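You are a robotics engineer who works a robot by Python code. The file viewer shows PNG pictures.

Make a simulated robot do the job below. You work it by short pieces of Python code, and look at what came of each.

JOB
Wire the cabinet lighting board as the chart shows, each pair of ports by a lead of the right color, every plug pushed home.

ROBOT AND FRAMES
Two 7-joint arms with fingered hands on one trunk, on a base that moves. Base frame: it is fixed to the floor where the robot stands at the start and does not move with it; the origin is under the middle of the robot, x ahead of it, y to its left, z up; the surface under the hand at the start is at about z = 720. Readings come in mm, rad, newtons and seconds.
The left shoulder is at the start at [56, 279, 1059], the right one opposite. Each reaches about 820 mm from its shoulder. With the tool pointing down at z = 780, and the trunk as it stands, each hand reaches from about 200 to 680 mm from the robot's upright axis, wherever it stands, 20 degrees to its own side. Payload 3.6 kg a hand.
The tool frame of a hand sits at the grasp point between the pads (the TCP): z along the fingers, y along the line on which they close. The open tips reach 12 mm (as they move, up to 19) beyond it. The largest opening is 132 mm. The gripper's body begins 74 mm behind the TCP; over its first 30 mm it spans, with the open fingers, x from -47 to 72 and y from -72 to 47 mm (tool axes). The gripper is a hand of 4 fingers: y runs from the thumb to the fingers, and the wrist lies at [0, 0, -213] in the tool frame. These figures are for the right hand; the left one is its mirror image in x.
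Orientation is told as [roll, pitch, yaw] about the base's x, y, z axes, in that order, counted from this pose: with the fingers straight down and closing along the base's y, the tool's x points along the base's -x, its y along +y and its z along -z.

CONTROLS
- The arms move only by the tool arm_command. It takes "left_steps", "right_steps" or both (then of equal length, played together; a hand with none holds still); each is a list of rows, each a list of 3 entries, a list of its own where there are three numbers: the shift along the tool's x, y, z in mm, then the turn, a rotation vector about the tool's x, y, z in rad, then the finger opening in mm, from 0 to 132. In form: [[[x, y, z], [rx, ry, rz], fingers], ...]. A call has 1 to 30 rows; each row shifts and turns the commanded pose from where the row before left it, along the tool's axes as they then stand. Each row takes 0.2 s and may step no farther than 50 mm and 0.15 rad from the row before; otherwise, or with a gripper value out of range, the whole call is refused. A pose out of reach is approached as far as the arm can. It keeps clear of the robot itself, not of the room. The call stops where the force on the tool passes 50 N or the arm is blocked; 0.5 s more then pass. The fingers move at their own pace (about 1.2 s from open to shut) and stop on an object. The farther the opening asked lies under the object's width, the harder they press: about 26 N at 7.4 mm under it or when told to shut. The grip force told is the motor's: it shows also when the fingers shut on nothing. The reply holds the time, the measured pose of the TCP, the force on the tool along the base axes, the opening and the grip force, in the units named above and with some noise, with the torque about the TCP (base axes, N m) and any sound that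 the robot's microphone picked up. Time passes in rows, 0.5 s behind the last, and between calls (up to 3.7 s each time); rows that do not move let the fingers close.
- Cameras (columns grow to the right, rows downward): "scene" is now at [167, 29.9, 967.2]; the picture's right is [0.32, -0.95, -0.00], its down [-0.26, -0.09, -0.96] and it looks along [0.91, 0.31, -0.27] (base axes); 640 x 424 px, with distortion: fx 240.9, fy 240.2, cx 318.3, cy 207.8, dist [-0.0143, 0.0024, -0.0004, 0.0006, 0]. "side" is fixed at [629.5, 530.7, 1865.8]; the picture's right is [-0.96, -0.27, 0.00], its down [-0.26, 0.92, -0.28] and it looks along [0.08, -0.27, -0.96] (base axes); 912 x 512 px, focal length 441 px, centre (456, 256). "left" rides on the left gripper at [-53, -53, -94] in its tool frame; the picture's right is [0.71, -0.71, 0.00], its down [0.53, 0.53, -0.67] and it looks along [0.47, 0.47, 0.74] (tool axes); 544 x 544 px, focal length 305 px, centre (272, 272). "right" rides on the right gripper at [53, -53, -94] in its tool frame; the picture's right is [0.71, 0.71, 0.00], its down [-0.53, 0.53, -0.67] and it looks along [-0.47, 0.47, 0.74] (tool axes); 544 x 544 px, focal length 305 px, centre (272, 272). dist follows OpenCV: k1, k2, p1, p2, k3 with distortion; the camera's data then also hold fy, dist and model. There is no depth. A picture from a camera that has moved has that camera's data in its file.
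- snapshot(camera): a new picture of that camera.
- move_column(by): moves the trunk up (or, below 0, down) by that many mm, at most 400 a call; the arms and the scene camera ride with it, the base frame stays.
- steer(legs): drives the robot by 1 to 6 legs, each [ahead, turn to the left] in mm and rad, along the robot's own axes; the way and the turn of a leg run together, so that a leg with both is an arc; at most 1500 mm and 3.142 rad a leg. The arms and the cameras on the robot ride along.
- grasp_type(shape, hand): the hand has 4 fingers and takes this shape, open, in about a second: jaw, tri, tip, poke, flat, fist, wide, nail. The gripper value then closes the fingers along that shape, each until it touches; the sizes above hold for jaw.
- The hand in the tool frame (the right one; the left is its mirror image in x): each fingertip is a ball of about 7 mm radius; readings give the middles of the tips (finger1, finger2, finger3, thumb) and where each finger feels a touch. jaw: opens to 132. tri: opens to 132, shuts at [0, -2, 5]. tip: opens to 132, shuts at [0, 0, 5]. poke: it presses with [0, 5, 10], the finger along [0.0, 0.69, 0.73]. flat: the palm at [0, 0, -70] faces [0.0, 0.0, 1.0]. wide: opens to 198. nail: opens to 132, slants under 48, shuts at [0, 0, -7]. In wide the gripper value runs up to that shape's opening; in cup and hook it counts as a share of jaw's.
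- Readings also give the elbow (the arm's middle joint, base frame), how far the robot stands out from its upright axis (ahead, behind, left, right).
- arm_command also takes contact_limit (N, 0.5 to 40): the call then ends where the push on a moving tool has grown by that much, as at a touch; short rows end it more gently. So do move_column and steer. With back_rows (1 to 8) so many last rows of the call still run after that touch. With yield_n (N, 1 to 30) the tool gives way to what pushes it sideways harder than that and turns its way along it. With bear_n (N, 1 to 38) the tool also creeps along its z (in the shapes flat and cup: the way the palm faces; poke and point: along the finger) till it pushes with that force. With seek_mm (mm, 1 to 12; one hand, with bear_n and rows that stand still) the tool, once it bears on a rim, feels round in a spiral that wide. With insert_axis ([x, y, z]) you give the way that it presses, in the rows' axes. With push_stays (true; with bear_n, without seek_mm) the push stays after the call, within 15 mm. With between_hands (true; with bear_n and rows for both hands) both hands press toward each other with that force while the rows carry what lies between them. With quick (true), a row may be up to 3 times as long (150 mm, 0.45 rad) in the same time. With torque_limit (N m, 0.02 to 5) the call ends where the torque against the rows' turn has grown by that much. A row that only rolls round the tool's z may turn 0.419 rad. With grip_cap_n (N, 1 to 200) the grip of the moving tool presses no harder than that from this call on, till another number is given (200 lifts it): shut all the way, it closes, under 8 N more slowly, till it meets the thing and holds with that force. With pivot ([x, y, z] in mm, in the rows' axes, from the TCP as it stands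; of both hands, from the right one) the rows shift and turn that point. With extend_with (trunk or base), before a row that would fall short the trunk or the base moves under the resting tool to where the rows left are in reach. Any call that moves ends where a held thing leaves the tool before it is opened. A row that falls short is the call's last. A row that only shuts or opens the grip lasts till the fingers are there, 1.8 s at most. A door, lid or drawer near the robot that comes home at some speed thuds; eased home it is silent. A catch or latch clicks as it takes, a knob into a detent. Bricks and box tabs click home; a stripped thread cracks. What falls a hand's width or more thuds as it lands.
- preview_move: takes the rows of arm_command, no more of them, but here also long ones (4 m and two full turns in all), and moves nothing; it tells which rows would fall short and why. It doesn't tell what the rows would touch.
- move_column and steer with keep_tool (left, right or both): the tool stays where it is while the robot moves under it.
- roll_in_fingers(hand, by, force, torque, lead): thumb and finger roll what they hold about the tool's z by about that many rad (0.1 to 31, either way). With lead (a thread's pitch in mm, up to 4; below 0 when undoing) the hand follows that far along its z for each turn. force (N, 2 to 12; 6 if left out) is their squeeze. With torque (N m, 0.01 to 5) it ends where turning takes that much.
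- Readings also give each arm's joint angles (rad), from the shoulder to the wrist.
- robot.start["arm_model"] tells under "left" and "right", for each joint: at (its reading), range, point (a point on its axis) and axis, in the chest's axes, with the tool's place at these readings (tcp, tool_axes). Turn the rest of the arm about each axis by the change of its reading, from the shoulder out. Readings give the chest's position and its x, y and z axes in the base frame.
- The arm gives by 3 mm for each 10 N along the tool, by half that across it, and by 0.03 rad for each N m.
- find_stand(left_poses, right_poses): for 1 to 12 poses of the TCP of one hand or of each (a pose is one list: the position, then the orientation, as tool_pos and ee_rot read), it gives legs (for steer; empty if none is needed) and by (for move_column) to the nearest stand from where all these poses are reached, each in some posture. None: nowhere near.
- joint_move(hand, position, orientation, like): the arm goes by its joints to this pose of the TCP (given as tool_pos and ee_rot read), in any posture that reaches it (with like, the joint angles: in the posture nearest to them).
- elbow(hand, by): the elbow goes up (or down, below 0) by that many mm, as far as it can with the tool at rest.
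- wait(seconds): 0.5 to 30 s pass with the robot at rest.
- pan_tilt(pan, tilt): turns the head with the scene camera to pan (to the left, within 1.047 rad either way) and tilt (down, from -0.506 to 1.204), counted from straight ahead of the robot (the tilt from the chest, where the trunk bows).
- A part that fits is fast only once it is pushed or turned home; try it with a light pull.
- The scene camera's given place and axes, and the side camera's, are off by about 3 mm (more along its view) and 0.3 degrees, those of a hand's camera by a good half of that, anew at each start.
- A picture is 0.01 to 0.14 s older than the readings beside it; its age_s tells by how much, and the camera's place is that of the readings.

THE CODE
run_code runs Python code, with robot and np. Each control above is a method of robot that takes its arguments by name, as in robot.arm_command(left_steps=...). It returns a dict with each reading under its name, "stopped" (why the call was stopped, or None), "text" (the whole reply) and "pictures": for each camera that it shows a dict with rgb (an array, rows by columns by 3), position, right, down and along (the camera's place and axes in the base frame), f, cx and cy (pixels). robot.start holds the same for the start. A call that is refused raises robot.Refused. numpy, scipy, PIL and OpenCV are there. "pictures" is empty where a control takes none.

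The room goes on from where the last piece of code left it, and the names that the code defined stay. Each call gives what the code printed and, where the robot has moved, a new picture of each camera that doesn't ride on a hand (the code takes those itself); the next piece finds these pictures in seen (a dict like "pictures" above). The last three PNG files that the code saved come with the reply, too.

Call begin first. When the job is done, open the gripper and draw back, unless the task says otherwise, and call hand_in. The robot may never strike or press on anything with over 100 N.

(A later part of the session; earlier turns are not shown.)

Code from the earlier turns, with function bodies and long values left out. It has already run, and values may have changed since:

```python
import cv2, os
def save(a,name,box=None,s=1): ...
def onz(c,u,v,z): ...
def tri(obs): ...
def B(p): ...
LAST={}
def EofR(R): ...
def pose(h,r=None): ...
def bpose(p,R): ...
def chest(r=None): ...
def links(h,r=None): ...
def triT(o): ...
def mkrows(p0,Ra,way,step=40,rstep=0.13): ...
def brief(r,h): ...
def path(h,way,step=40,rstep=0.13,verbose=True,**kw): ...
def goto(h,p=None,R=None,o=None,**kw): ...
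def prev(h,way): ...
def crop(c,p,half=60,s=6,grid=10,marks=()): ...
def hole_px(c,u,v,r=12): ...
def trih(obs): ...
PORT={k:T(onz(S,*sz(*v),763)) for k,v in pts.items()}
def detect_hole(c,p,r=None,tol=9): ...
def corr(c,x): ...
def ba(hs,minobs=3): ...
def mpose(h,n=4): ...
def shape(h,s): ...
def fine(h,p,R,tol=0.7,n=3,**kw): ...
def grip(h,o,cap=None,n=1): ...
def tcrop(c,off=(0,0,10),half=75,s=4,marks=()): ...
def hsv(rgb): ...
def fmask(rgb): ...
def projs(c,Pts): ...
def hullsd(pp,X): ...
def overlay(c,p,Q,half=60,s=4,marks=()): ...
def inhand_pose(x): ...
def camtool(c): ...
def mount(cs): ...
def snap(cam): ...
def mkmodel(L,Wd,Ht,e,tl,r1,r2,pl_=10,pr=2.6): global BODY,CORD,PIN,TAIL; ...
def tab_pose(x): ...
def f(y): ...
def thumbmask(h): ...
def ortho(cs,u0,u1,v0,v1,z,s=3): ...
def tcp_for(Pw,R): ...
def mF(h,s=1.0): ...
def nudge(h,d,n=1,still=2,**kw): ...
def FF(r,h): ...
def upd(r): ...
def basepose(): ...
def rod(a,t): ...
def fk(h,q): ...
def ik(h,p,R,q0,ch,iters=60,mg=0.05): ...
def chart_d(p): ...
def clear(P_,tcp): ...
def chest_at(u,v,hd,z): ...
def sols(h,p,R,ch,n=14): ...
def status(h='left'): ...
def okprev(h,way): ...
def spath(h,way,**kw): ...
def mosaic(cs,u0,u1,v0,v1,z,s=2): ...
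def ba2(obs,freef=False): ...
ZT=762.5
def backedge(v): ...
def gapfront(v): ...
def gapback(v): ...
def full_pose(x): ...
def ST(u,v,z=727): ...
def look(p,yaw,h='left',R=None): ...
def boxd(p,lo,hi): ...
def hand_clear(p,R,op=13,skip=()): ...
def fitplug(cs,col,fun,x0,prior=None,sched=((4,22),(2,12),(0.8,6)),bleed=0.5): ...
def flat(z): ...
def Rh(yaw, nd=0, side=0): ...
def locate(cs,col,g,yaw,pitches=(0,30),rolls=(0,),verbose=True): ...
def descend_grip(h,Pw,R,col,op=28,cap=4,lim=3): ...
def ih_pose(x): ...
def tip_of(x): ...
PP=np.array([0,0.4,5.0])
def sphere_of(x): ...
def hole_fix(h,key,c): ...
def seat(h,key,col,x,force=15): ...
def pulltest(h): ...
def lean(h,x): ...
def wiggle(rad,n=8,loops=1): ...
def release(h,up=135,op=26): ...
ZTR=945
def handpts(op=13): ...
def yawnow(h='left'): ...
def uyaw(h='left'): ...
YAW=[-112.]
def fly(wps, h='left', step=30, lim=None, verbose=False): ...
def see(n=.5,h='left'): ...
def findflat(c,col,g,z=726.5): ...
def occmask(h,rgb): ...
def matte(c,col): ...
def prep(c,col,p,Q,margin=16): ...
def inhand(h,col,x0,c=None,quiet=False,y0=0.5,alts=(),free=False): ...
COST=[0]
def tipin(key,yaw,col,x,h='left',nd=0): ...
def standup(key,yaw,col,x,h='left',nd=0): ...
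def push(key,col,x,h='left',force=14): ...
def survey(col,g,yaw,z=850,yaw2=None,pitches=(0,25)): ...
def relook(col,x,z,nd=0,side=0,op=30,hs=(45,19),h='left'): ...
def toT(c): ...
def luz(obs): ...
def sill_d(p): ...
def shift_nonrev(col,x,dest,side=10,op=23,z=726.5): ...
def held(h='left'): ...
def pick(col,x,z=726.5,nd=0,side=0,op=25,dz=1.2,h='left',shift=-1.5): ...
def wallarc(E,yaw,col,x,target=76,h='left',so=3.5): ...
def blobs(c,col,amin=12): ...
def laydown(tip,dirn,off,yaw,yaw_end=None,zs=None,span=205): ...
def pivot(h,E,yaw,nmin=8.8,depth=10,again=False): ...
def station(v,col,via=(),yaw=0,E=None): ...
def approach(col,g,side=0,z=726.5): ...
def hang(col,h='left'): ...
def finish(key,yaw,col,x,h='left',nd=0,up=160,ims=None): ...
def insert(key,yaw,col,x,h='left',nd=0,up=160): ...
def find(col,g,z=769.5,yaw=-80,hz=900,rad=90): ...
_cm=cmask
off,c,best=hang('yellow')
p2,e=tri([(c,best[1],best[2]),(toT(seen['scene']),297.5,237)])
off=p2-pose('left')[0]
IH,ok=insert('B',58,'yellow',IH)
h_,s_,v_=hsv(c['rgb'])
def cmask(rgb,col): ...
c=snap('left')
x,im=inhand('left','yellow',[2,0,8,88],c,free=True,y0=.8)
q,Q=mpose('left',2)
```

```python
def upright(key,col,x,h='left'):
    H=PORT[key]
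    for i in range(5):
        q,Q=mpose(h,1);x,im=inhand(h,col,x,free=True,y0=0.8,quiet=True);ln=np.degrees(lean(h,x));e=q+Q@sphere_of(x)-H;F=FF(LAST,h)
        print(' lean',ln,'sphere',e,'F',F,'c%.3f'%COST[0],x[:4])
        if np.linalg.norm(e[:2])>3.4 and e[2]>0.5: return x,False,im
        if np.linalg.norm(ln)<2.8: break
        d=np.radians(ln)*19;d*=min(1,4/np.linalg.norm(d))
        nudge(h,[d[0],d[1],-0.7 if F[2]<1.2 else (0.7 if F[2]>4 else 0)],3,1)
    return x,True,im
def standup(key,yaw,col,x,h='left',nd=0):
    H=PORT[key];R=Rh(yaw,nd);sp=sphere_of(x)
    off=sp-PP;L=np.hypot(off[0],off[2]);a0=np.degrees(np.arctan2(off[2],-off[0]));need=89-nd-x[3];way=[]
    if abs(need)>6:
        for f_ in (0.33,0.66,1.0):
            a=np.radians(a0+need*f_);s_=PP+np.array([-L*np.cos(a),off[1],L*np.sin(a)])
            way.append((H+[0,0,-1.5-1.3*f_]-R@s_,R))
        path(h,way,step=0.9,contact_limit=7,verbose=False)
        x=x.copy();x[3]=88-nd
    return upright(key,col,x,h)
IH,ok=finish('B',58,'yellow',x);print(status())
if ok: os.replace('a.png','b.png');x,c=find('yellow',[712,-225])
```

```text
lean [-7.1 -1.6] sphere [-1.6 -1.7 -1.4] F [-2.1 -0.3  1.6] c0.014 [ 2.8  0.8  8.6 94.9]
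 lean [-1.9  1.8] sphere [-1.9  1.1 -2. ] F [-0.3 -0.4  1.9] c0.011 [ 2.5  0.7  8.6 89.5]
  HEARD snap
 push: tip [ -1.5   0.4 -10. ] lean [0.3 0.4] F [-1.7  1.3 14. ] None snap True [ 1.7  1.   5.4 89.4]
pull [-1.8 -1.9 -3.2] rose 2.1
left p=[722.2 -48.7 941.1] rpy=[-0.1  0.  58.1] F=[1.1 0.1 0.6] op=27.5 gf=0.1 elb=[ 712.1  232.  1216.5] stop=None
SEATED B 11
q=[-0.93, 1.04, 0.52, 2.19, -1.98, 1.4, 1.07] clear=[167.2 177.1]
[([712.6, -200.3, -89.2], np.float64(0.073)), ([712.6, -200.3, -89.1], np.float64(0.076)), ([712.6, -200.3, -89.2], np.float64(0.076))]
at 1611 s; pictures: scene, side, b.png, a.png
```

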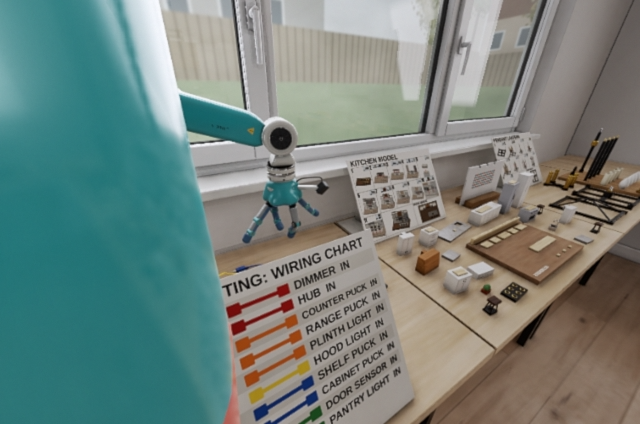

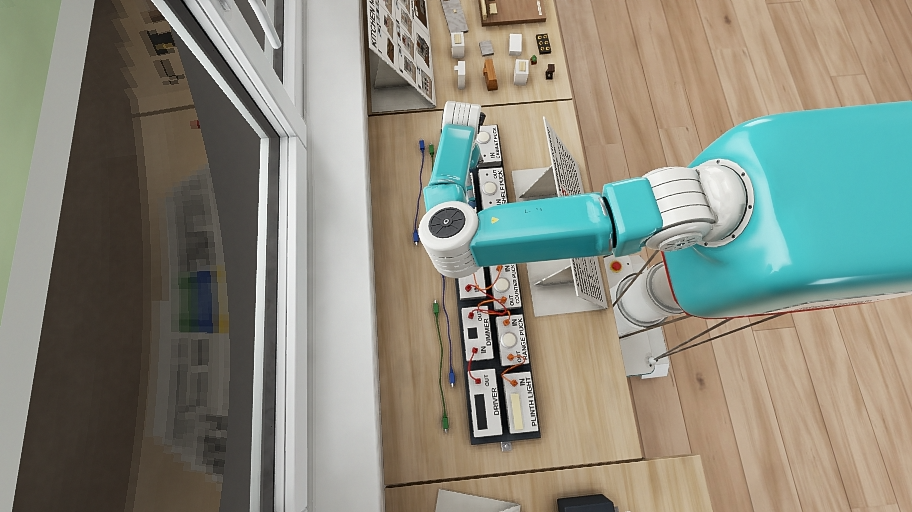

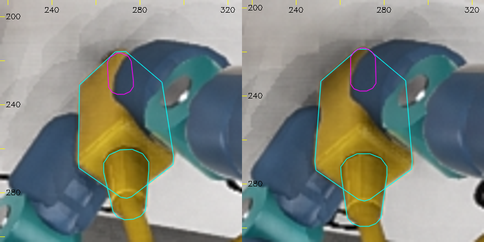

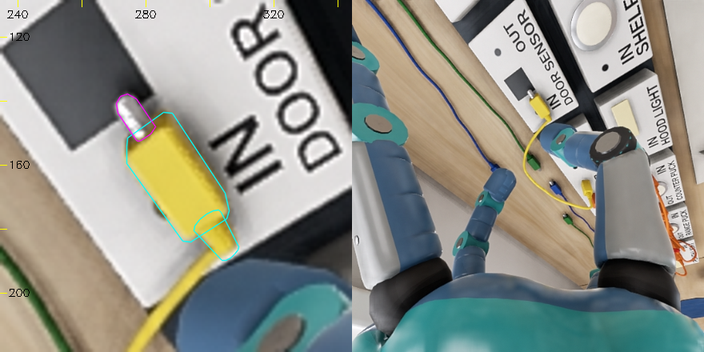

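```python
x,ims=relook('yellow',x,769.5,hs=(45,22))
IH,im=pick('yellow',x,z=769.3,dz=0.8,shift=0)
IH=station(-126,'yellow',via=[([725,-180,835],-80),([755,-145,845],-30)]);print(status())
if IH[3]<60:
    fly([([700,-126,815],0)],lim=4,step=15)
    IH,im=wallarc([gapback(-126),-126],0,'yellow',IH,target=78,so=3)
else: fly([([715,-135,825],-15)],lim=4,step=15)
fly([([665,-130,825],-50),([645,-100,825],-100),([642,-75,825],-124)],lim=4,step=15);print(status())
IH,ok=insert('hood in',-124,'yellow',IH,up=150);print(status())
```

```text
flat [ 712.2 -200.3  -88.6] 0.044
flat [ 712.9 -201.4  -88.7] 0.046
clear {'outer': {'board': 8.6}, 'pinch': {'board': 0.6}}
at [-1.2 -0.6  0.4] [-0.3  0.1  2.4] [None, None, None, [0.3, -19.4, 13.8]]
op 8.1 [None, [0.1, 7.2, 5.5], None, [-0.1, -8.6, 8.5]]
ih [0.6, 0.4, 5.1, 0.0, -1.1, 1.0] c0.051 pinch [ 0.6 -0.1] tip [-22.4   0.8   5.1]
pivot end [ 0.5  1.3 -0.6] [ 2.4  0.4 -1.1]
ih [-2.6, 0.4, 3.0, 62.6, -0.2, 0.5] c0.073 pinch [0.6 3.2] tip [-13.2   0.5  23.4]
q=[-0.42, 1.13, -0.1, 1.67, -2.05, 1.12, 0.02] clear=[189.9 129.1]
q=[-0.38, 1.46, -0.58, 2.14, -2.28, 0.87, -1.44] clear=[ 78.8 175.2]
clear {'outer': {'board': 6.5, 'plugs': 19.2}, 'pinch': {'board': 4.5}}
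ih [-2.7, 0.7, 3.1, 63.4, -0.5, 0.6] c0.047 pinch [0.5 3.3] tip [-13.    0.9  23.7]
hole seen off [-0.4  0.2]
left p=[644.3 -55.4 785.8] rpy=[   0.3   -0.2 -123.7] F=[-0.3  1.4  2.7] op=7.3 gf=7.1 elb=[ 755.9  112.7 1204.9] stop=stopped in row 8 (left hand): the force on the tool changed by as much as was asked; the commanded pose now lies on the row's line, as far along as the tool got
ih [-2.3, 0.5, 2.7, 64.0, 1.0, -0.1] c0.018 pinch [1.1 3.1] tip [-12.4   0.1  23.4]
sphere [1.8 2.7 2.3] [0.2 1.2 2.5]
 adj sphere [0.4 0.8 1.7] [1.1 3.1 5.7] 72.7182037180164
 adj sphere [-1.   1.2  1.7] [1.1 2.7 4.9] 78.67996761254814
 adj sphere [0.6 0.9 1.7] [-0.2  1.6  2.5] 84.23301744059981
 lean [-7.3 -3.4] sphere [0.5 0.8 1.4] F [-0.1  1.6  3.1] c0.011 [-1.4  0.6  2.2 83.5]
 lean [-6.1 -2. ] sphere [-0.7  1.1  0.9] F [0.9 2.1 4.5] c0.010 [-1.3  0.7  1.9 85.3]
 lean [-3.  -0.2] sphere [-0.3  1.3  1. ] F [1.8 0.9 2.3] c0.011 [-1.3  0.6  2.4 88.5]
 lean [ 0.8 -0.3] sphere [-0.3  1.1  0.6] F [2.1 0.5 2.4] c0.010 [-1.3  0.7  2.2 90.6]
  HEARD snap
 push: tip [-0.9  1.2 -8.7] lean [2.3 1.2] F [ 3.   1.3 13.1] None snap True [-1.2  1.1 -0.6 92.1]
pull [ 0.1 -0.5 -3.1] rose 1.7
left p=[636.4 -65.4 931.3] rpy=[   0.1    0.1 -123.7] F=[0.6 0.3 0.5] op=26.5 gf=0.0 elb=[ 746.7   21.4 1396.2] stop=None
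SEATED hood in 12
q=[-0.6, 2.04, -0.44, 2.42, -2.21, 0.56, -1.11] clear=[ 80.3 191.9]
at 1702 s; pictures: scene, side, b.png, a.png
```

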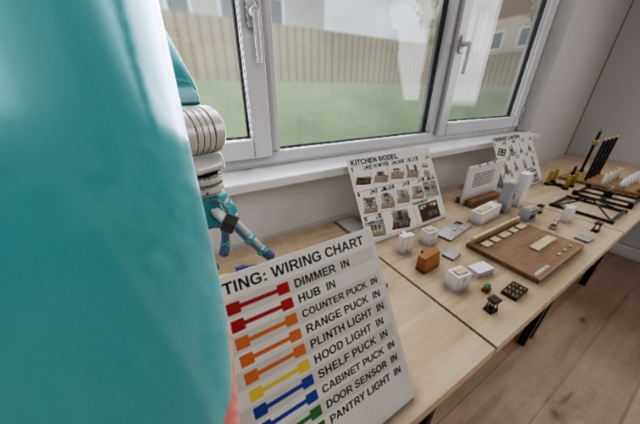

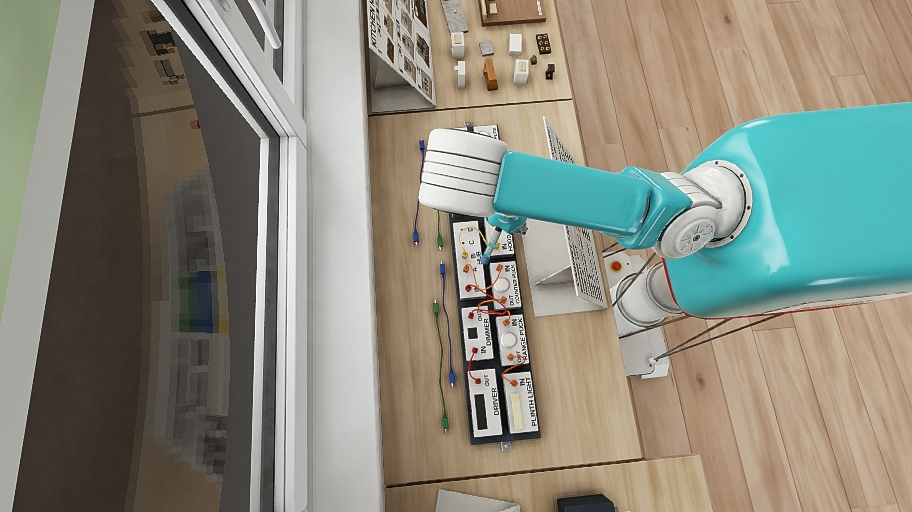

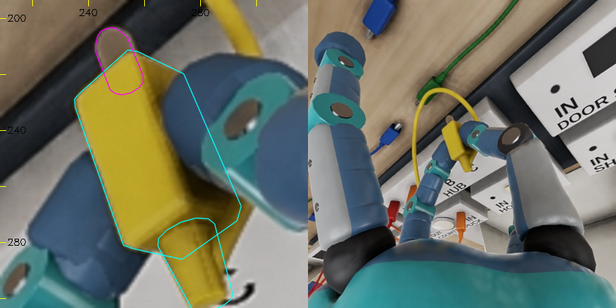

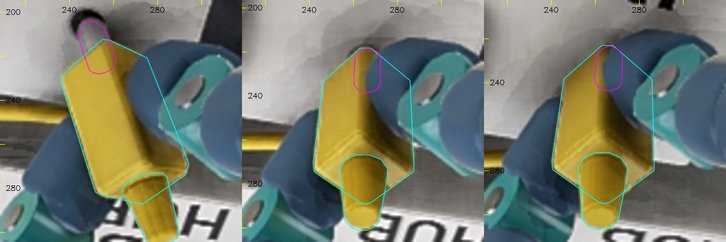

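```python
fly([([700,-110,950],-100)],lim=4)
fly([([745,-90,945],-110)],lim=4);ca=see();print(status())
fly([([740,-130,945],-30)],lim=4);cb=see()
save(np.hstack([ca['rgb'][:400],cb['rgb'][:400]]),'a.png')
for sd in (0,-5,-8): R=Rh(-90,0,sd);print(sd,hand_clear(tcp_for([783,-33,729],R),R,22))
```

```text
q=[-0.47, 2.17, -0.66, 2.08, -1.31, 0.32, -1.83] clear=[190.  157.6]
0 {'outer': {'board': 21.5, 'table': 10.0}, 'pinch': {'board': -4.7, 'table': 2.0, 'plugs': 13.0}, 'body': {'plugs': 19.4}}
-5 {'outer': {'board': 22.2, 'table': 10.0}, 'pinch': {'board': -1.3, 'table': 0.5, 'plugs': 15.4}}
-8 {'outer': {'board': 22.6, 'table': 9.9}, 'pinch': {'board': 1.1, 'table': -0.4, 'plugs': 17.0}}
at 1712 s; pictures: scene, side, a.png
```

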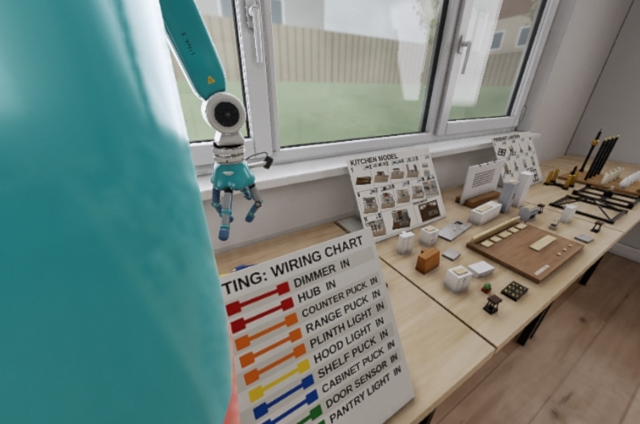

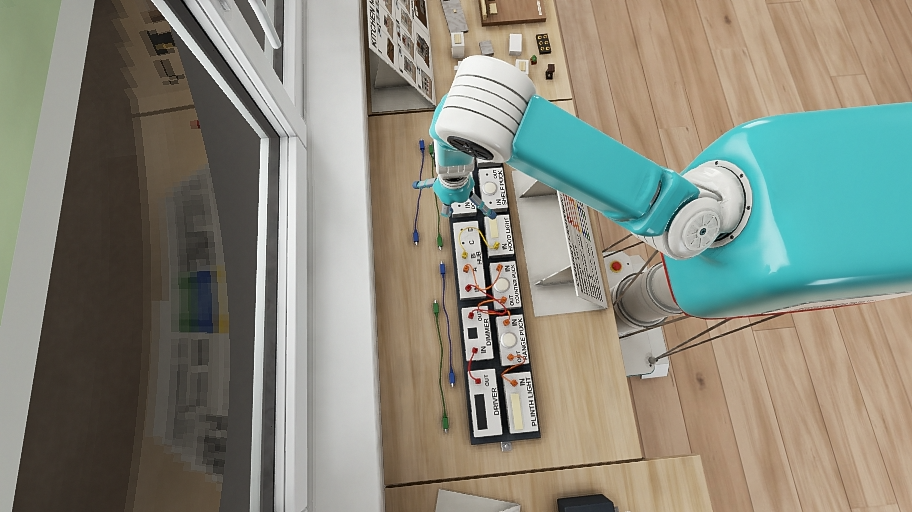

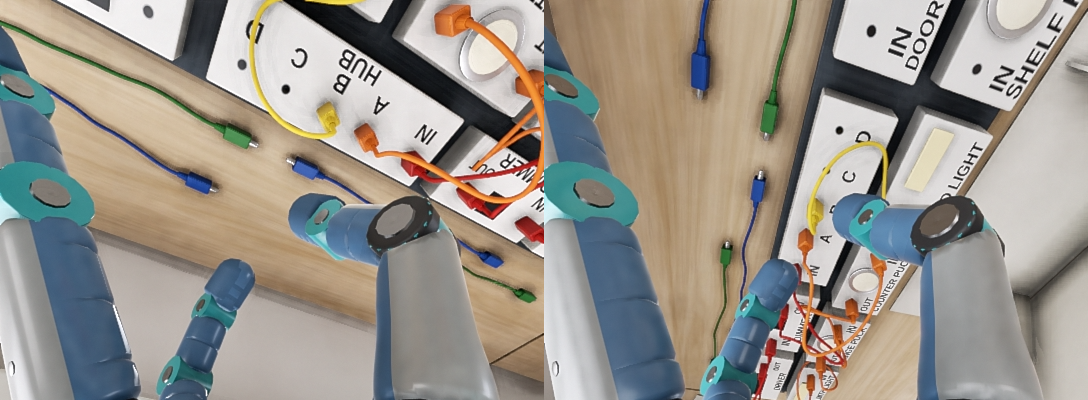

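```python
fly([([805,-35,ZTR],-90),([795,-35,800],-90,0,-8)],lim=4);c=see();print(status())
x,im0=findflat(c,'blue',[783,-35,-90])
x,ims=relook('blue',x,726.5,side=-8,hs=(35,),op=22)
save(np.hstack([im0,ims[0]]),'a.png',s=.6)
```

```text
q=[-0.13, 1.64, -1.11, 1.56, -0.97, 0.39, -2.16] clear=[242.1  69.3]
flat [782.6 -30.7 -89.3] 0.029
flat [782.2 -30.6 -89.2] 0.039
at 1726 s; pictures: scene, side, a.png
```

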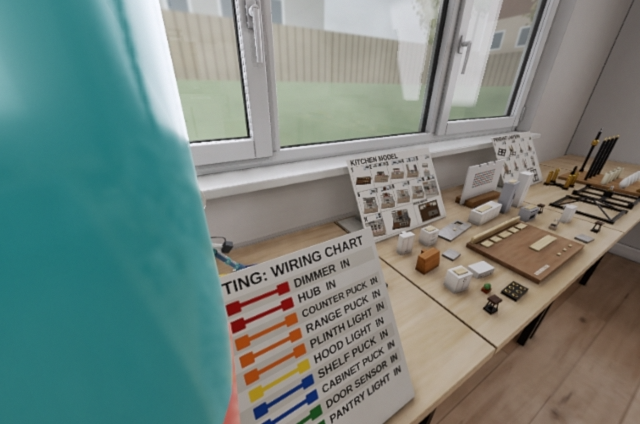

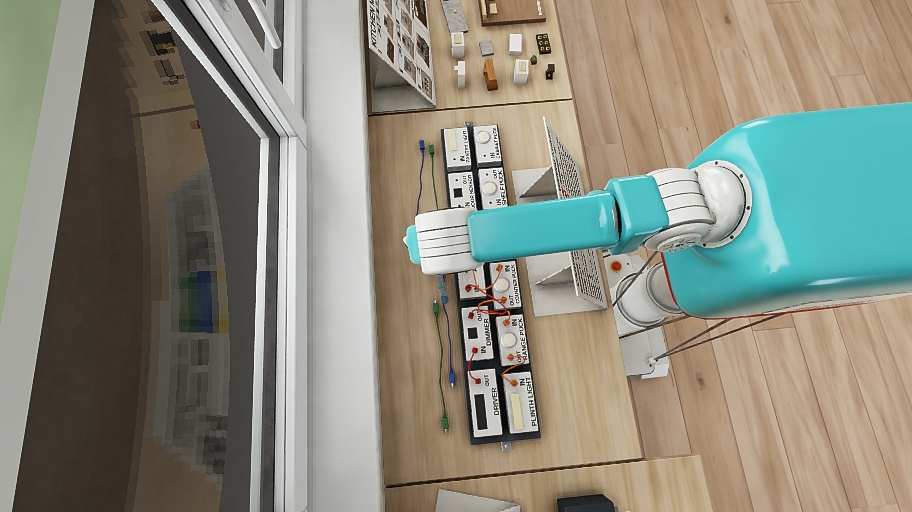

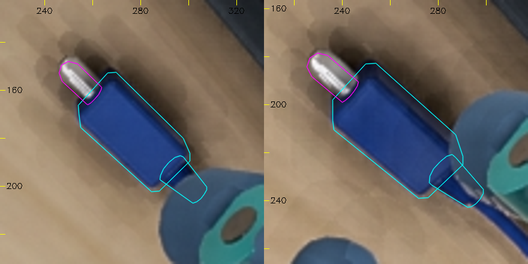

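```python
x[0]+=1.5
IH,im=pick('blue',x,side=-8,op=21,dz=0.6,shift=0)
IH=station(-240,'blue',via=[([800,-50,770],-90,0,-6),([800,-170,830],-70),([775,-230,825],-20)]);print(status())
if IH[3]<66:
    fly([([700,-255,815],0)],lim=4,step=15)
    IH,im=wallarc([gapback(-280),-280],0,'blue',IH,target=80,so=3)
fly([([770,-190,900],10),([800,-90,1040],30),([722,-250,1050],55)],lim=4,step=20);print(status())
off,c,best=hang('blue');IH,im=inhand('left','blue',IH,c)
```

```text
clear {'outer': {'board': 22.0, 'table': 10.3}, 'pinch': {'board': 2.1, 'table': 0.1, 'plugs': 17.3}}
at [-0.4 -0.2  0.1] [0.1 0.1 1. ] [None, [1.2, 16.3, 12.3], None, None]
op 7.7 [[-86.6, 0.9, 1.5], [-0.8, 7.9, 5.8], None, [-0.2, -4.8, 5.1]]
ih [-1.0, 0.8, 6.2, -0.0, -0.9, 1.0] c0.054 pinch [-1.  -1.2] tip [-24.    1.2   6.2]
pivot end [-0.   1.  -0.5] [ 1.5  0.4 -0.3]
ih [-0.7, 0.6, 7.9, 71.8, 0.1, 0.2] c0.015 pinch [-3.  -0.2] tip [-7.9  0.5 29.7]
q=[0.5, 1.4, -1.28, 1.42, -1.58, 0.76, 0.13] clear=[190.1 128.7]
q=[0.52, 1.86, -0.84, 1.88, -1.38, 1.18, 1.19] clear=[213.2 182.1]
fit off [ -42.5   -4.8 -217.4] [-1.9 85.6 -1.2] 0.017
ih [-1.3, 0.4, 7.8, 70.0, 3.3, 0.5] c0.028 pinch [-3.   0.3] tip [-9.1 -0.9 29.3]
at 1788 s; pictures: scene, side, b.png, a.png
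```

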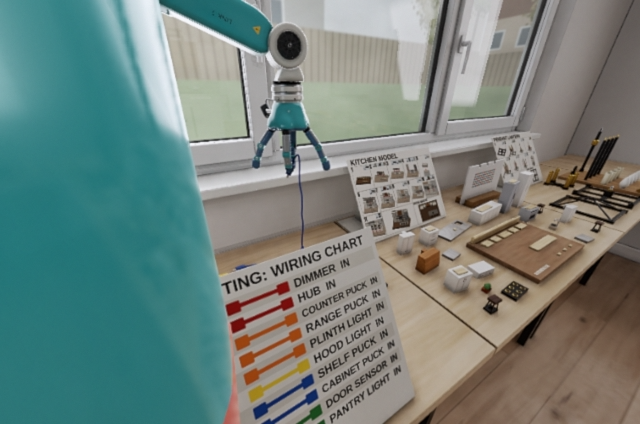

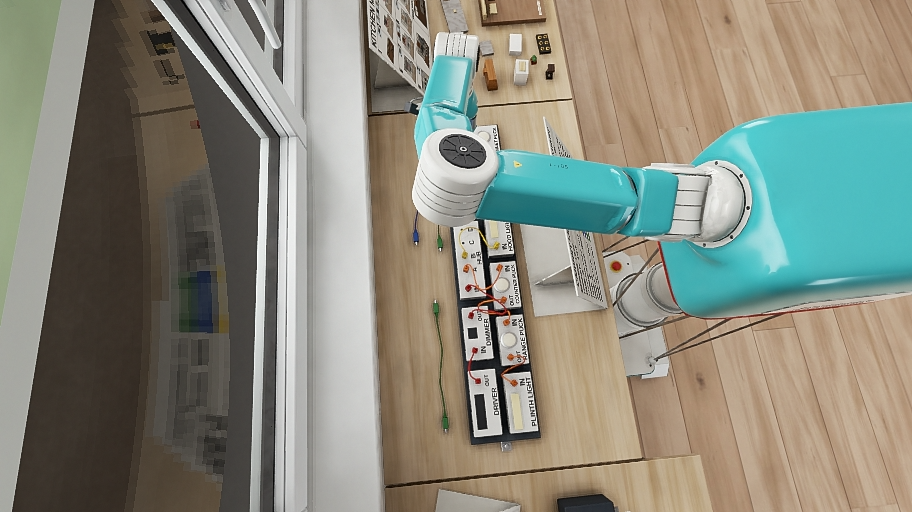

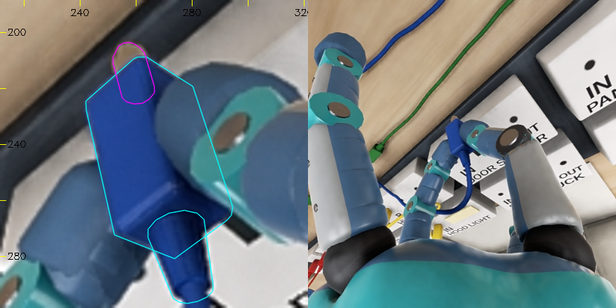

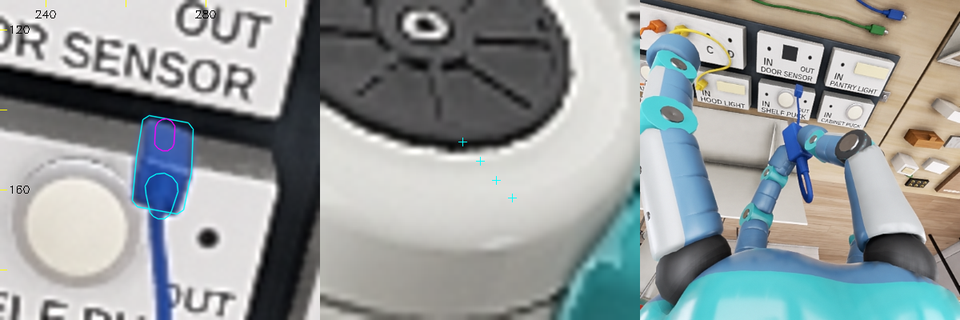

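```python
q=pose('left')[0];off=onz(c,best[1],best[2],q[2]-207)-q;print(off)
laydown([714,-282],[0,1],off,55,58,span=180)
fly([([758,-100,815],58),([752,-97,805],58),([718,-96,805],58)],lim=3,step=8)
c=see();save(c['rgb'][60:400,100:440],'b.png');print(status())
IH,ok=insert('C',58,'blue',IH);print(status())
if ok: os.replace('a.png','c.png');x,c=find('blue',[712,-245])
```

```text
[ -39.3   -4.  -207. ]
laid; hand at [754.8 -98.1 901.7]
q=[0.1, 1.62, -1.19, 1.88, -2.03, 0.54, 1.58] clear=[150.5 167.8]
clear {'outer': {'board': 6.5, 'plugs': 19.3}, 'pinch': {'board': 4.5, 'plugs': 15.2}}
ih [-0.9, 0.6, 8.2, 69.0, -0.1, -0.2] c0.010 pinch [-3.3 -0.3] tip [-9.1  0.7 29.6]
hole seen off [-0.2 -0.1]
left p=[718.3 -95.9 789.7] rpy=[-0.   0.1 58.2] F=[-0.6  0.3  3.2] op=4.6 gf=7.1 elb=[ 767.8   35.8 1258.4] stop=stopped in row 7 (left hand): the force on the tool changed by as much as was asked; the commanded pose now lies on the row's line, as far along as the tool got
ih [-0.9, 0.6, 7.6, 68.2, -1.4, -0.2] c0.010 pinch [-2.8 -0.1] tip [-9.5  1.2 28.9]
sphere [ 0.8 -0.1  0.8] [-0.8 -0.7  2.4]
 lean [2.1 7. ] sphere [ 0.2  1.2 -0.6] F [-1.9 -2.3  6.6] c0.007 [ 0.5  0.9  7.3 82.8]
 lean [-3.4 -3. ] sphere [-0.3 -0.8 -0.3] F [-1.4 -1.1  3.8] c0.014 [ 1.3  0.9  7.6 94.2]
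 lean [-2.2 -2.1] sphere [-0.4 -0.3 -0.4] F [-0.7 -1.   3.5] c0.011 [ 1.1  0.9  7.5 92.9]
 lean [-0.4 -0.7] sphere [-0.3 -0.8 -1.4] F [-0.4 -0.9  3.8] c0.008 [ 0.9  0.9  7.5 90.8]
  HEARD snap
 push: tip [ -1.5   0.5 -10. ] lean [ 0. -0.] F [-0.  -0.9 13.9] None snap True [ 0.9  1.1  5.8 90. ]
pull [-1.7 -1.4 -2.9] rose 0.7
left p=[721.4 -84.2 944.9] rpy=[ 0.1  0.  57.6] F=[-0.4 -0.4  0.6] op=26.8 gf=0.1 elb=[ 739.5   45.6 1416.3] stop=None
SEATED C 13
q=[0.09, 2.1, -1.12, 2.2, -1.62, 0.47, 1.34] clear=[165.7 180.5]
[([705.8, -192.6, -87.8], np.float64(0.035)), ([705.8, -192.6, -87.4], np.float64(0.043)), ([711.1, -194.7, -151.1], np.float64(0.138))]
at 1855 s; pictures: scene, side, b.png, c.png, a.png
```

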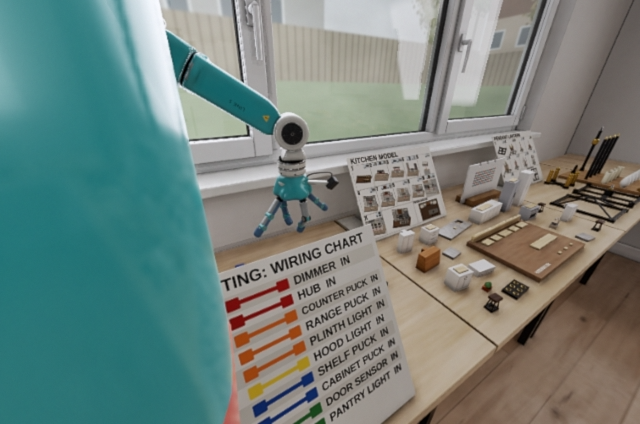

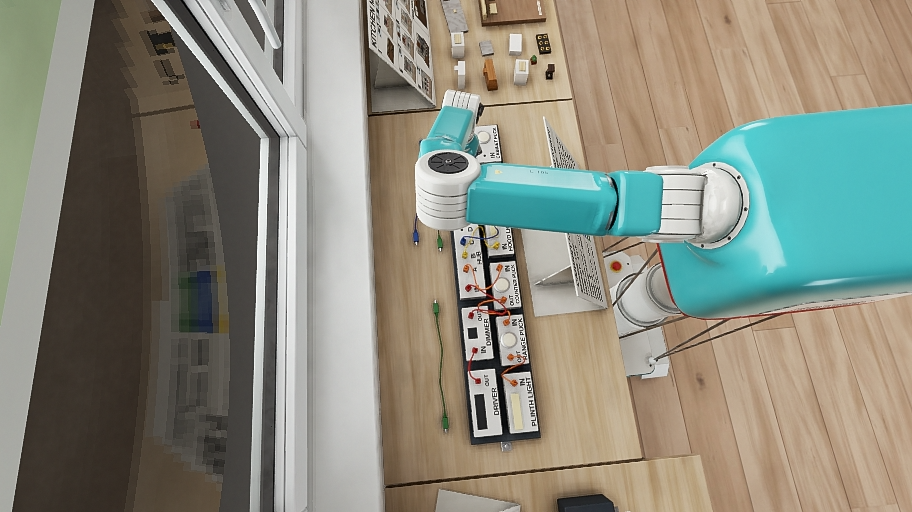

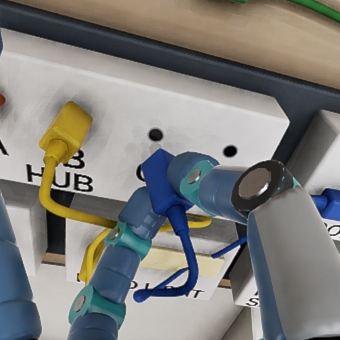

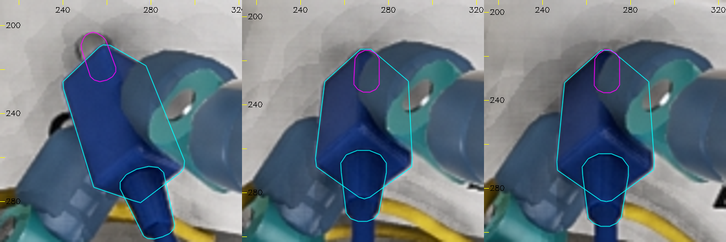

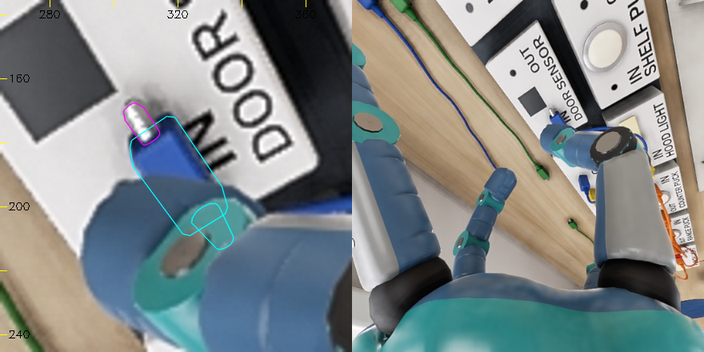

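```python
grip('left',30)
fly([([706,-194,820],-82)],lim=4,step=15);c=see();x,im0=findflat(c,'blue',x,769.5)
fly([([x[0],x[1],797],-82)],lim=4,step=10);c=see();x,im=findflat(c,'blue',x,769.5)
save(np.hstack([im,cv2.resize(c['rgb'],(440,440))]),'a.png',s=.7)
x[2]=max(x[2],min(x[2]+5,-83))
IH,im=pick('blue',x,z=769.3,dz=0.8,shift=0)
IH=station(-205,'blue',via=[([712,-205,850],-78),([745,-210,875],-30),([760,-205,850],0)]);print(status())
```

```text
flat [ 705.3 -193.7  -89.6] 0.028
flat [ 706.2 -194.2  -88.4] 0.045
clear {'outer': {'board': 8.6, 'plugs': 12.1}, 'pinch': {'board': 0.6}}
at [ 0.5  1.  -0.3] [-0.1  0.1  0.8] None
op 5.8 [None, [0.2, 7.2, 6.6], None, [0.7, -6.2, 6.1]]
ih [1.2, 0.6, 7.0, -2.4, 2.1, -0.7] c0.047 pinch [ 1.2 -2. ] tip [-21.8  -0.3   6.1]
pivot end [ 0.3 -0.6  2.1] [ 1.  -0.4  0.4]
ih [-0.2, 0.5, 6.1, 61.9, 1.1, -0.1] c0.011 pinch [-1.  -0.3] tip [-11.    0.1  26.4]
q=[0.22, 1.42, -0.96, 1.51, -1.7, 0.82, 0.14] clear=[189.2 129.2]
at 1896 s; pictures: scene, side, a.png, b.png
```

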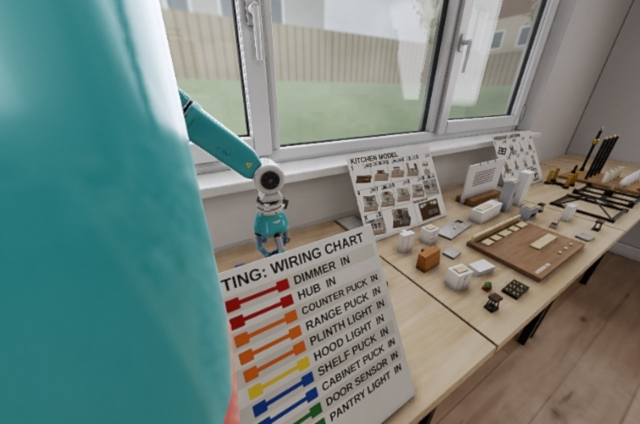

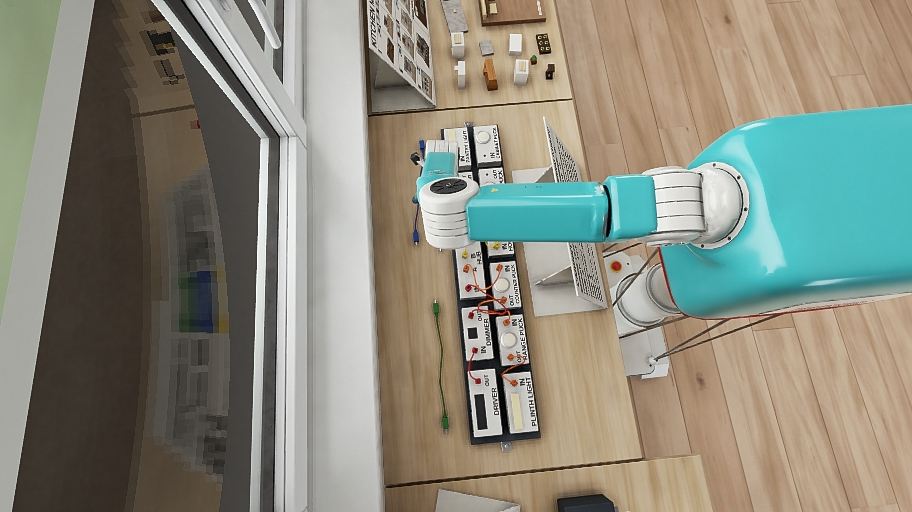

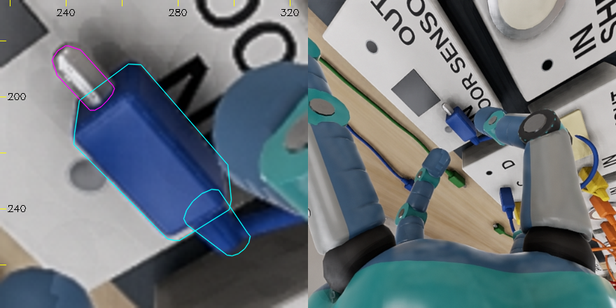

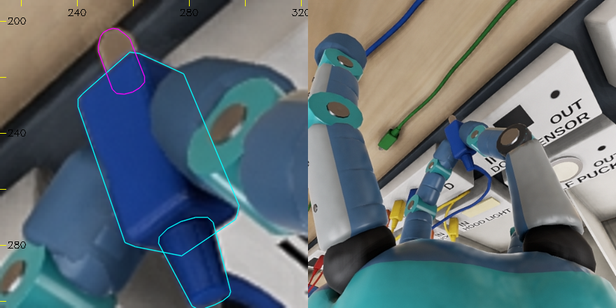

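```python
import inspect
print(status())
print(IH, YAW, basepose())
```

```text
q=[0.22, 1.42, -0.96, 1.51, -1.7, 0.82, 0.14] clear=[189.2 129.2]
[-0.2  0.5  6.1 61.9  1.1 -0.1] [0] [171.9  81.  -90.2]
at 1896 s; pictures: none, as the robot has not moved
```

```python
cs=snap('side');cl=snap('left');csc=snap('scene')
from PIL import Image
Image.fromarray(cv2.resize(cs['rgb'][60:400,250:800],None,fx=2.4,fy=2.4,interpolation=cv2.INTER_CUBIC)).save('a.png')
Image.fromarray(cl['rgb']).save('b.png')
Image.fromarray(cv2.resize(csc['rgb'],None,fx=1.6,fy=1.6,interpolation=cv2.INTER_CUBIC)).save('c.png')
print(pose('left')[0])
```

```text
[ 756.9 -204.5  803.4]
at 1896 s; pictures: a.png, b.png, c.png
```

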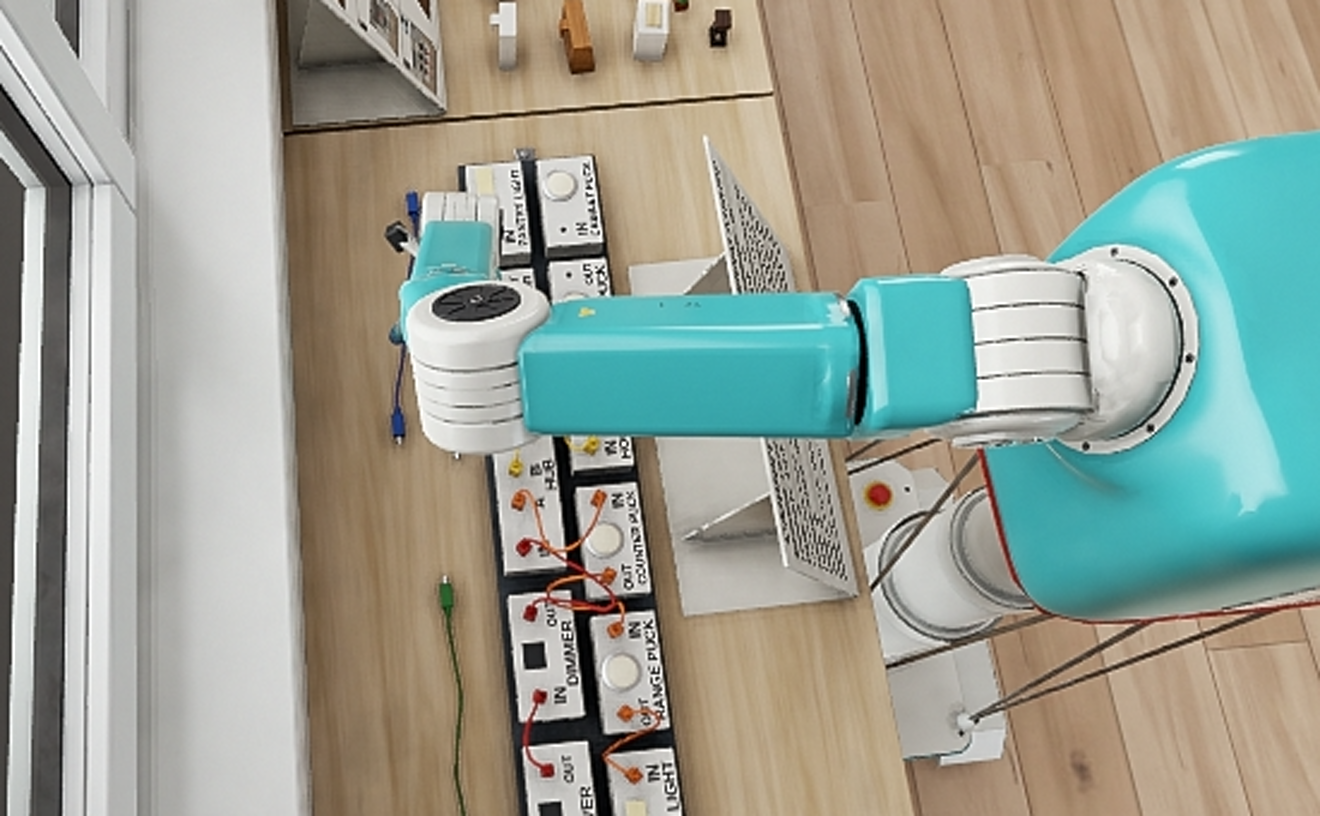

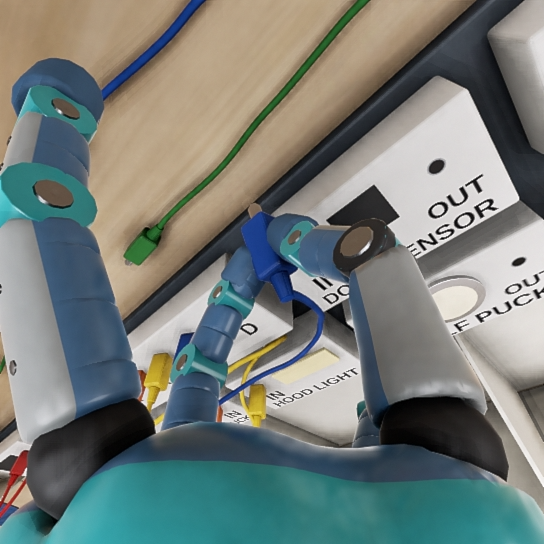

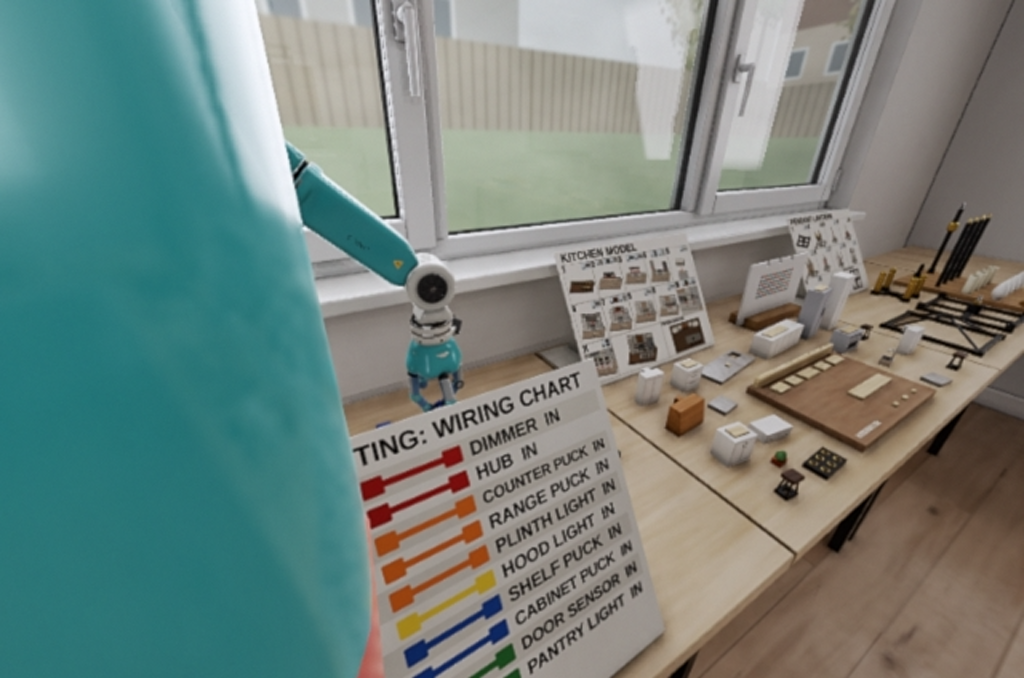

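```python
v=-188
print(gapback(v),hand_clear(np.array([gapback(v)-14,v,ZT+14]),Rh(0),13))
fly([([735,-200,822],0),([gapback(v)-16,v,822],0)],lim=4,step=15)
IH,im=wallarc([gapback(v),v],0,'blue',IH,target=78,so=3)
c=snap('left');save(np.hstack([im,cv2.resize(c['rgb'],(440,440))]),'b.png',s=.8)
print(status())
```

```text
676.0898 {'outer': {'board': 3.5}, 'pinch': {'board': 3.2}}
ih [0.4, 0.5, 6.2, 76.2, 1.2, -0.5] c0.016 pinch [-1.1 -0.6] tip [-5.1 -0.  28.5]
q=[0.21, 1.43, -0.99, 1.84, -1.99, 0.87, 0.57] clear=[104.7 178.9]
at 1911 s; pictures: scene, side, b.png
```

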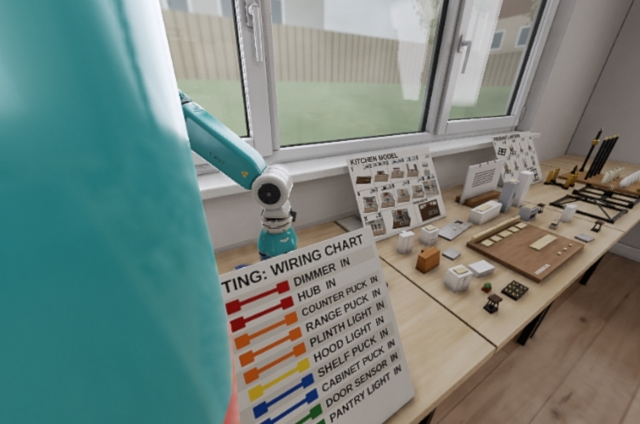

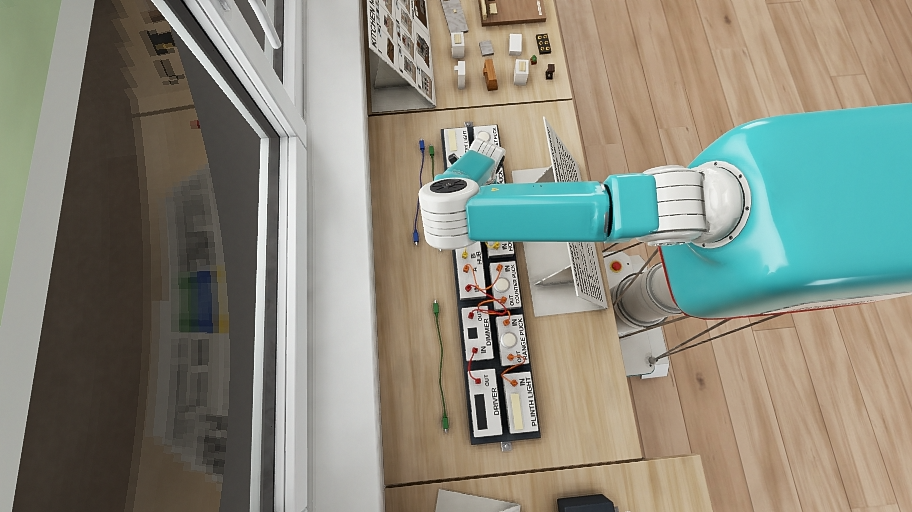

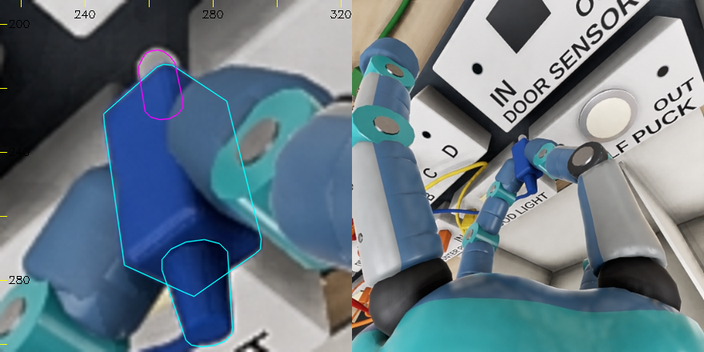

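```python
H=PORT['shelf in']
for y in (-60,-75,-85): print(y,hand_clear(H+[0,0,14],Rh(y),13))
fly([([655,-190,825],0),([H[0],H[1],825],-75)],lim=4,step=15)
print(status())
IH,ok=insert('shelf in',-75,'blue',IH)
print(ok,status())
c=snap('left');save(c['rgb'],'b.png')
```

```text
-60 {'outer': {'board': 3.5}, 'pinch': {'board': 1.5}}
-75 {'outer': {'board': 3.5}, 'pinch': {'board': 1.5}}
-85 {'outer': {'board': 3.5, 'plugs': 18.9}, 'pinch': {'board': 1.5}}
q=[0.34, 1.45, -1.13, 1.93, -2.04, 0.87, -0.6] clear=[ 75.  180.2]
clear {'outer': {'board': 6.5}, 'pinch': {'board': 4.5}}
ih [0.2, 0.4, 5.7, 76.9, -0.3, -0.7] c0.045 pinch [-0.6 -0.3] tip [-5.   0.5 28.1]
hole seen off [0.1 0.5]
left p=[ 633.2 -189.1  788.2] rpy=[ -0.2   0.1 -74.8] F=[0.7 1.1 1.3] op=5.4 gf=7.0 elb=[ 749.8  -17.1 1204.9] stop=stopped in row 10 (left hand): the force on the tool changed by as much as was asked; the commanded pose now lies on the row's line, as far along as the tool got
ih [0.4, 0.5, 5.5, 79.8, -1.2, -1.1] c0.048 pinch [-0.4 -0.5] tip [-3.7  1.  28.1]
sphere [0.5 1.5 0. ] [0.9 0.8 0.9]
 lean [1.8 2. ] sphere [ 0.1  2.5 -2. ] F [1.6 1.2 3.3] c0.068 [ 0.9  0.8  5.3 91.4]
  HEARD snap
 push: tip [ 0.7  2.  -8. ] lean [0.  1.7] F [ 1.1  2.6 13.5] None snap True [ 0.7  1.1  1.2 91.8]
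pull [ 0.5  0.1 -3. ] rose 0.0
left p=[ 634.9 -195.8  941.5] rpy=[ -0.2  -0.1 -75.3] F=[-0.5  0.4  1.1] op=27.3 gf=0.1 elb=[ 763.8    5.4 1324.1] stop=None
SEATED shelf in 14
True q=[0.45, 1.73, -1.04, 2.18, -1.79, 0.98, -0.63] clear=[ 82.4 175.6]
at 1948 s; pictures: scene, side, a.png, b.png
```

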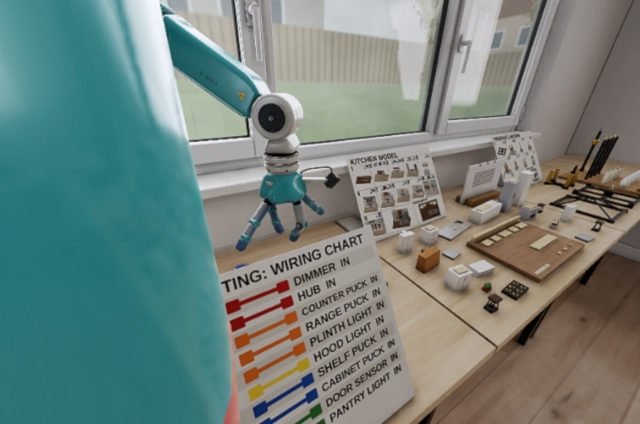

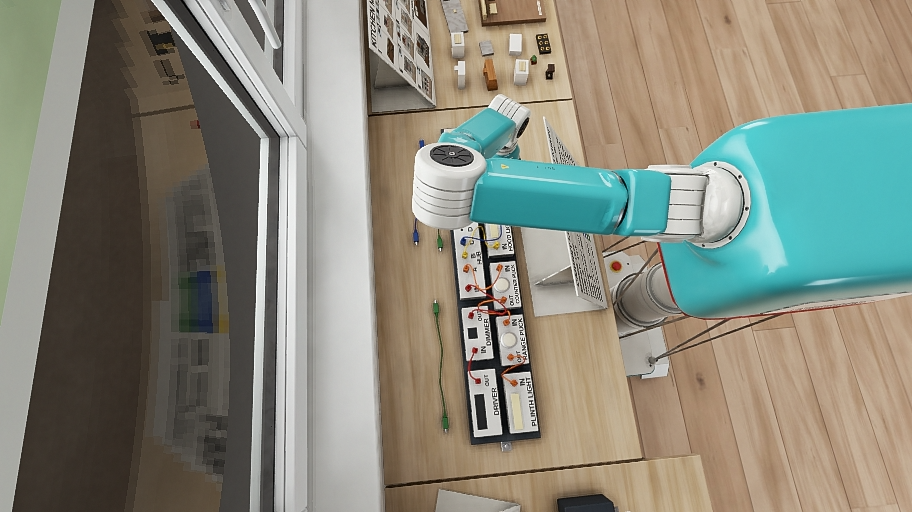

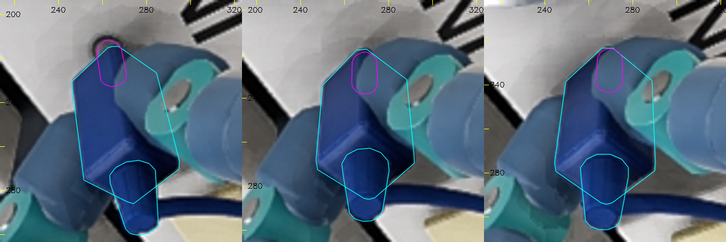

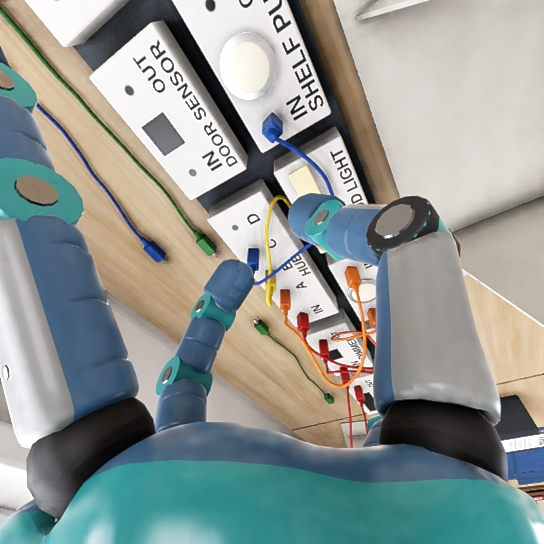

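```python
way=[(np.array([700,-190,950.]),Rh(-80)),(np.array([803,70,945.]),Rh(-90)),(np.array([811,70,735.]),Rh(-90))]
print(okprev('left',way))
print(hand_clear(np.array([811,70,733.]),Rh(-90),25))
```

```text
True
{'outer': {'table': 8.5}, 'pinch': {'board': 21.3, 'table': 0.5}, 'cam': {'plugs': 21.3}}
at 1948 s; pictures: scene, side
```

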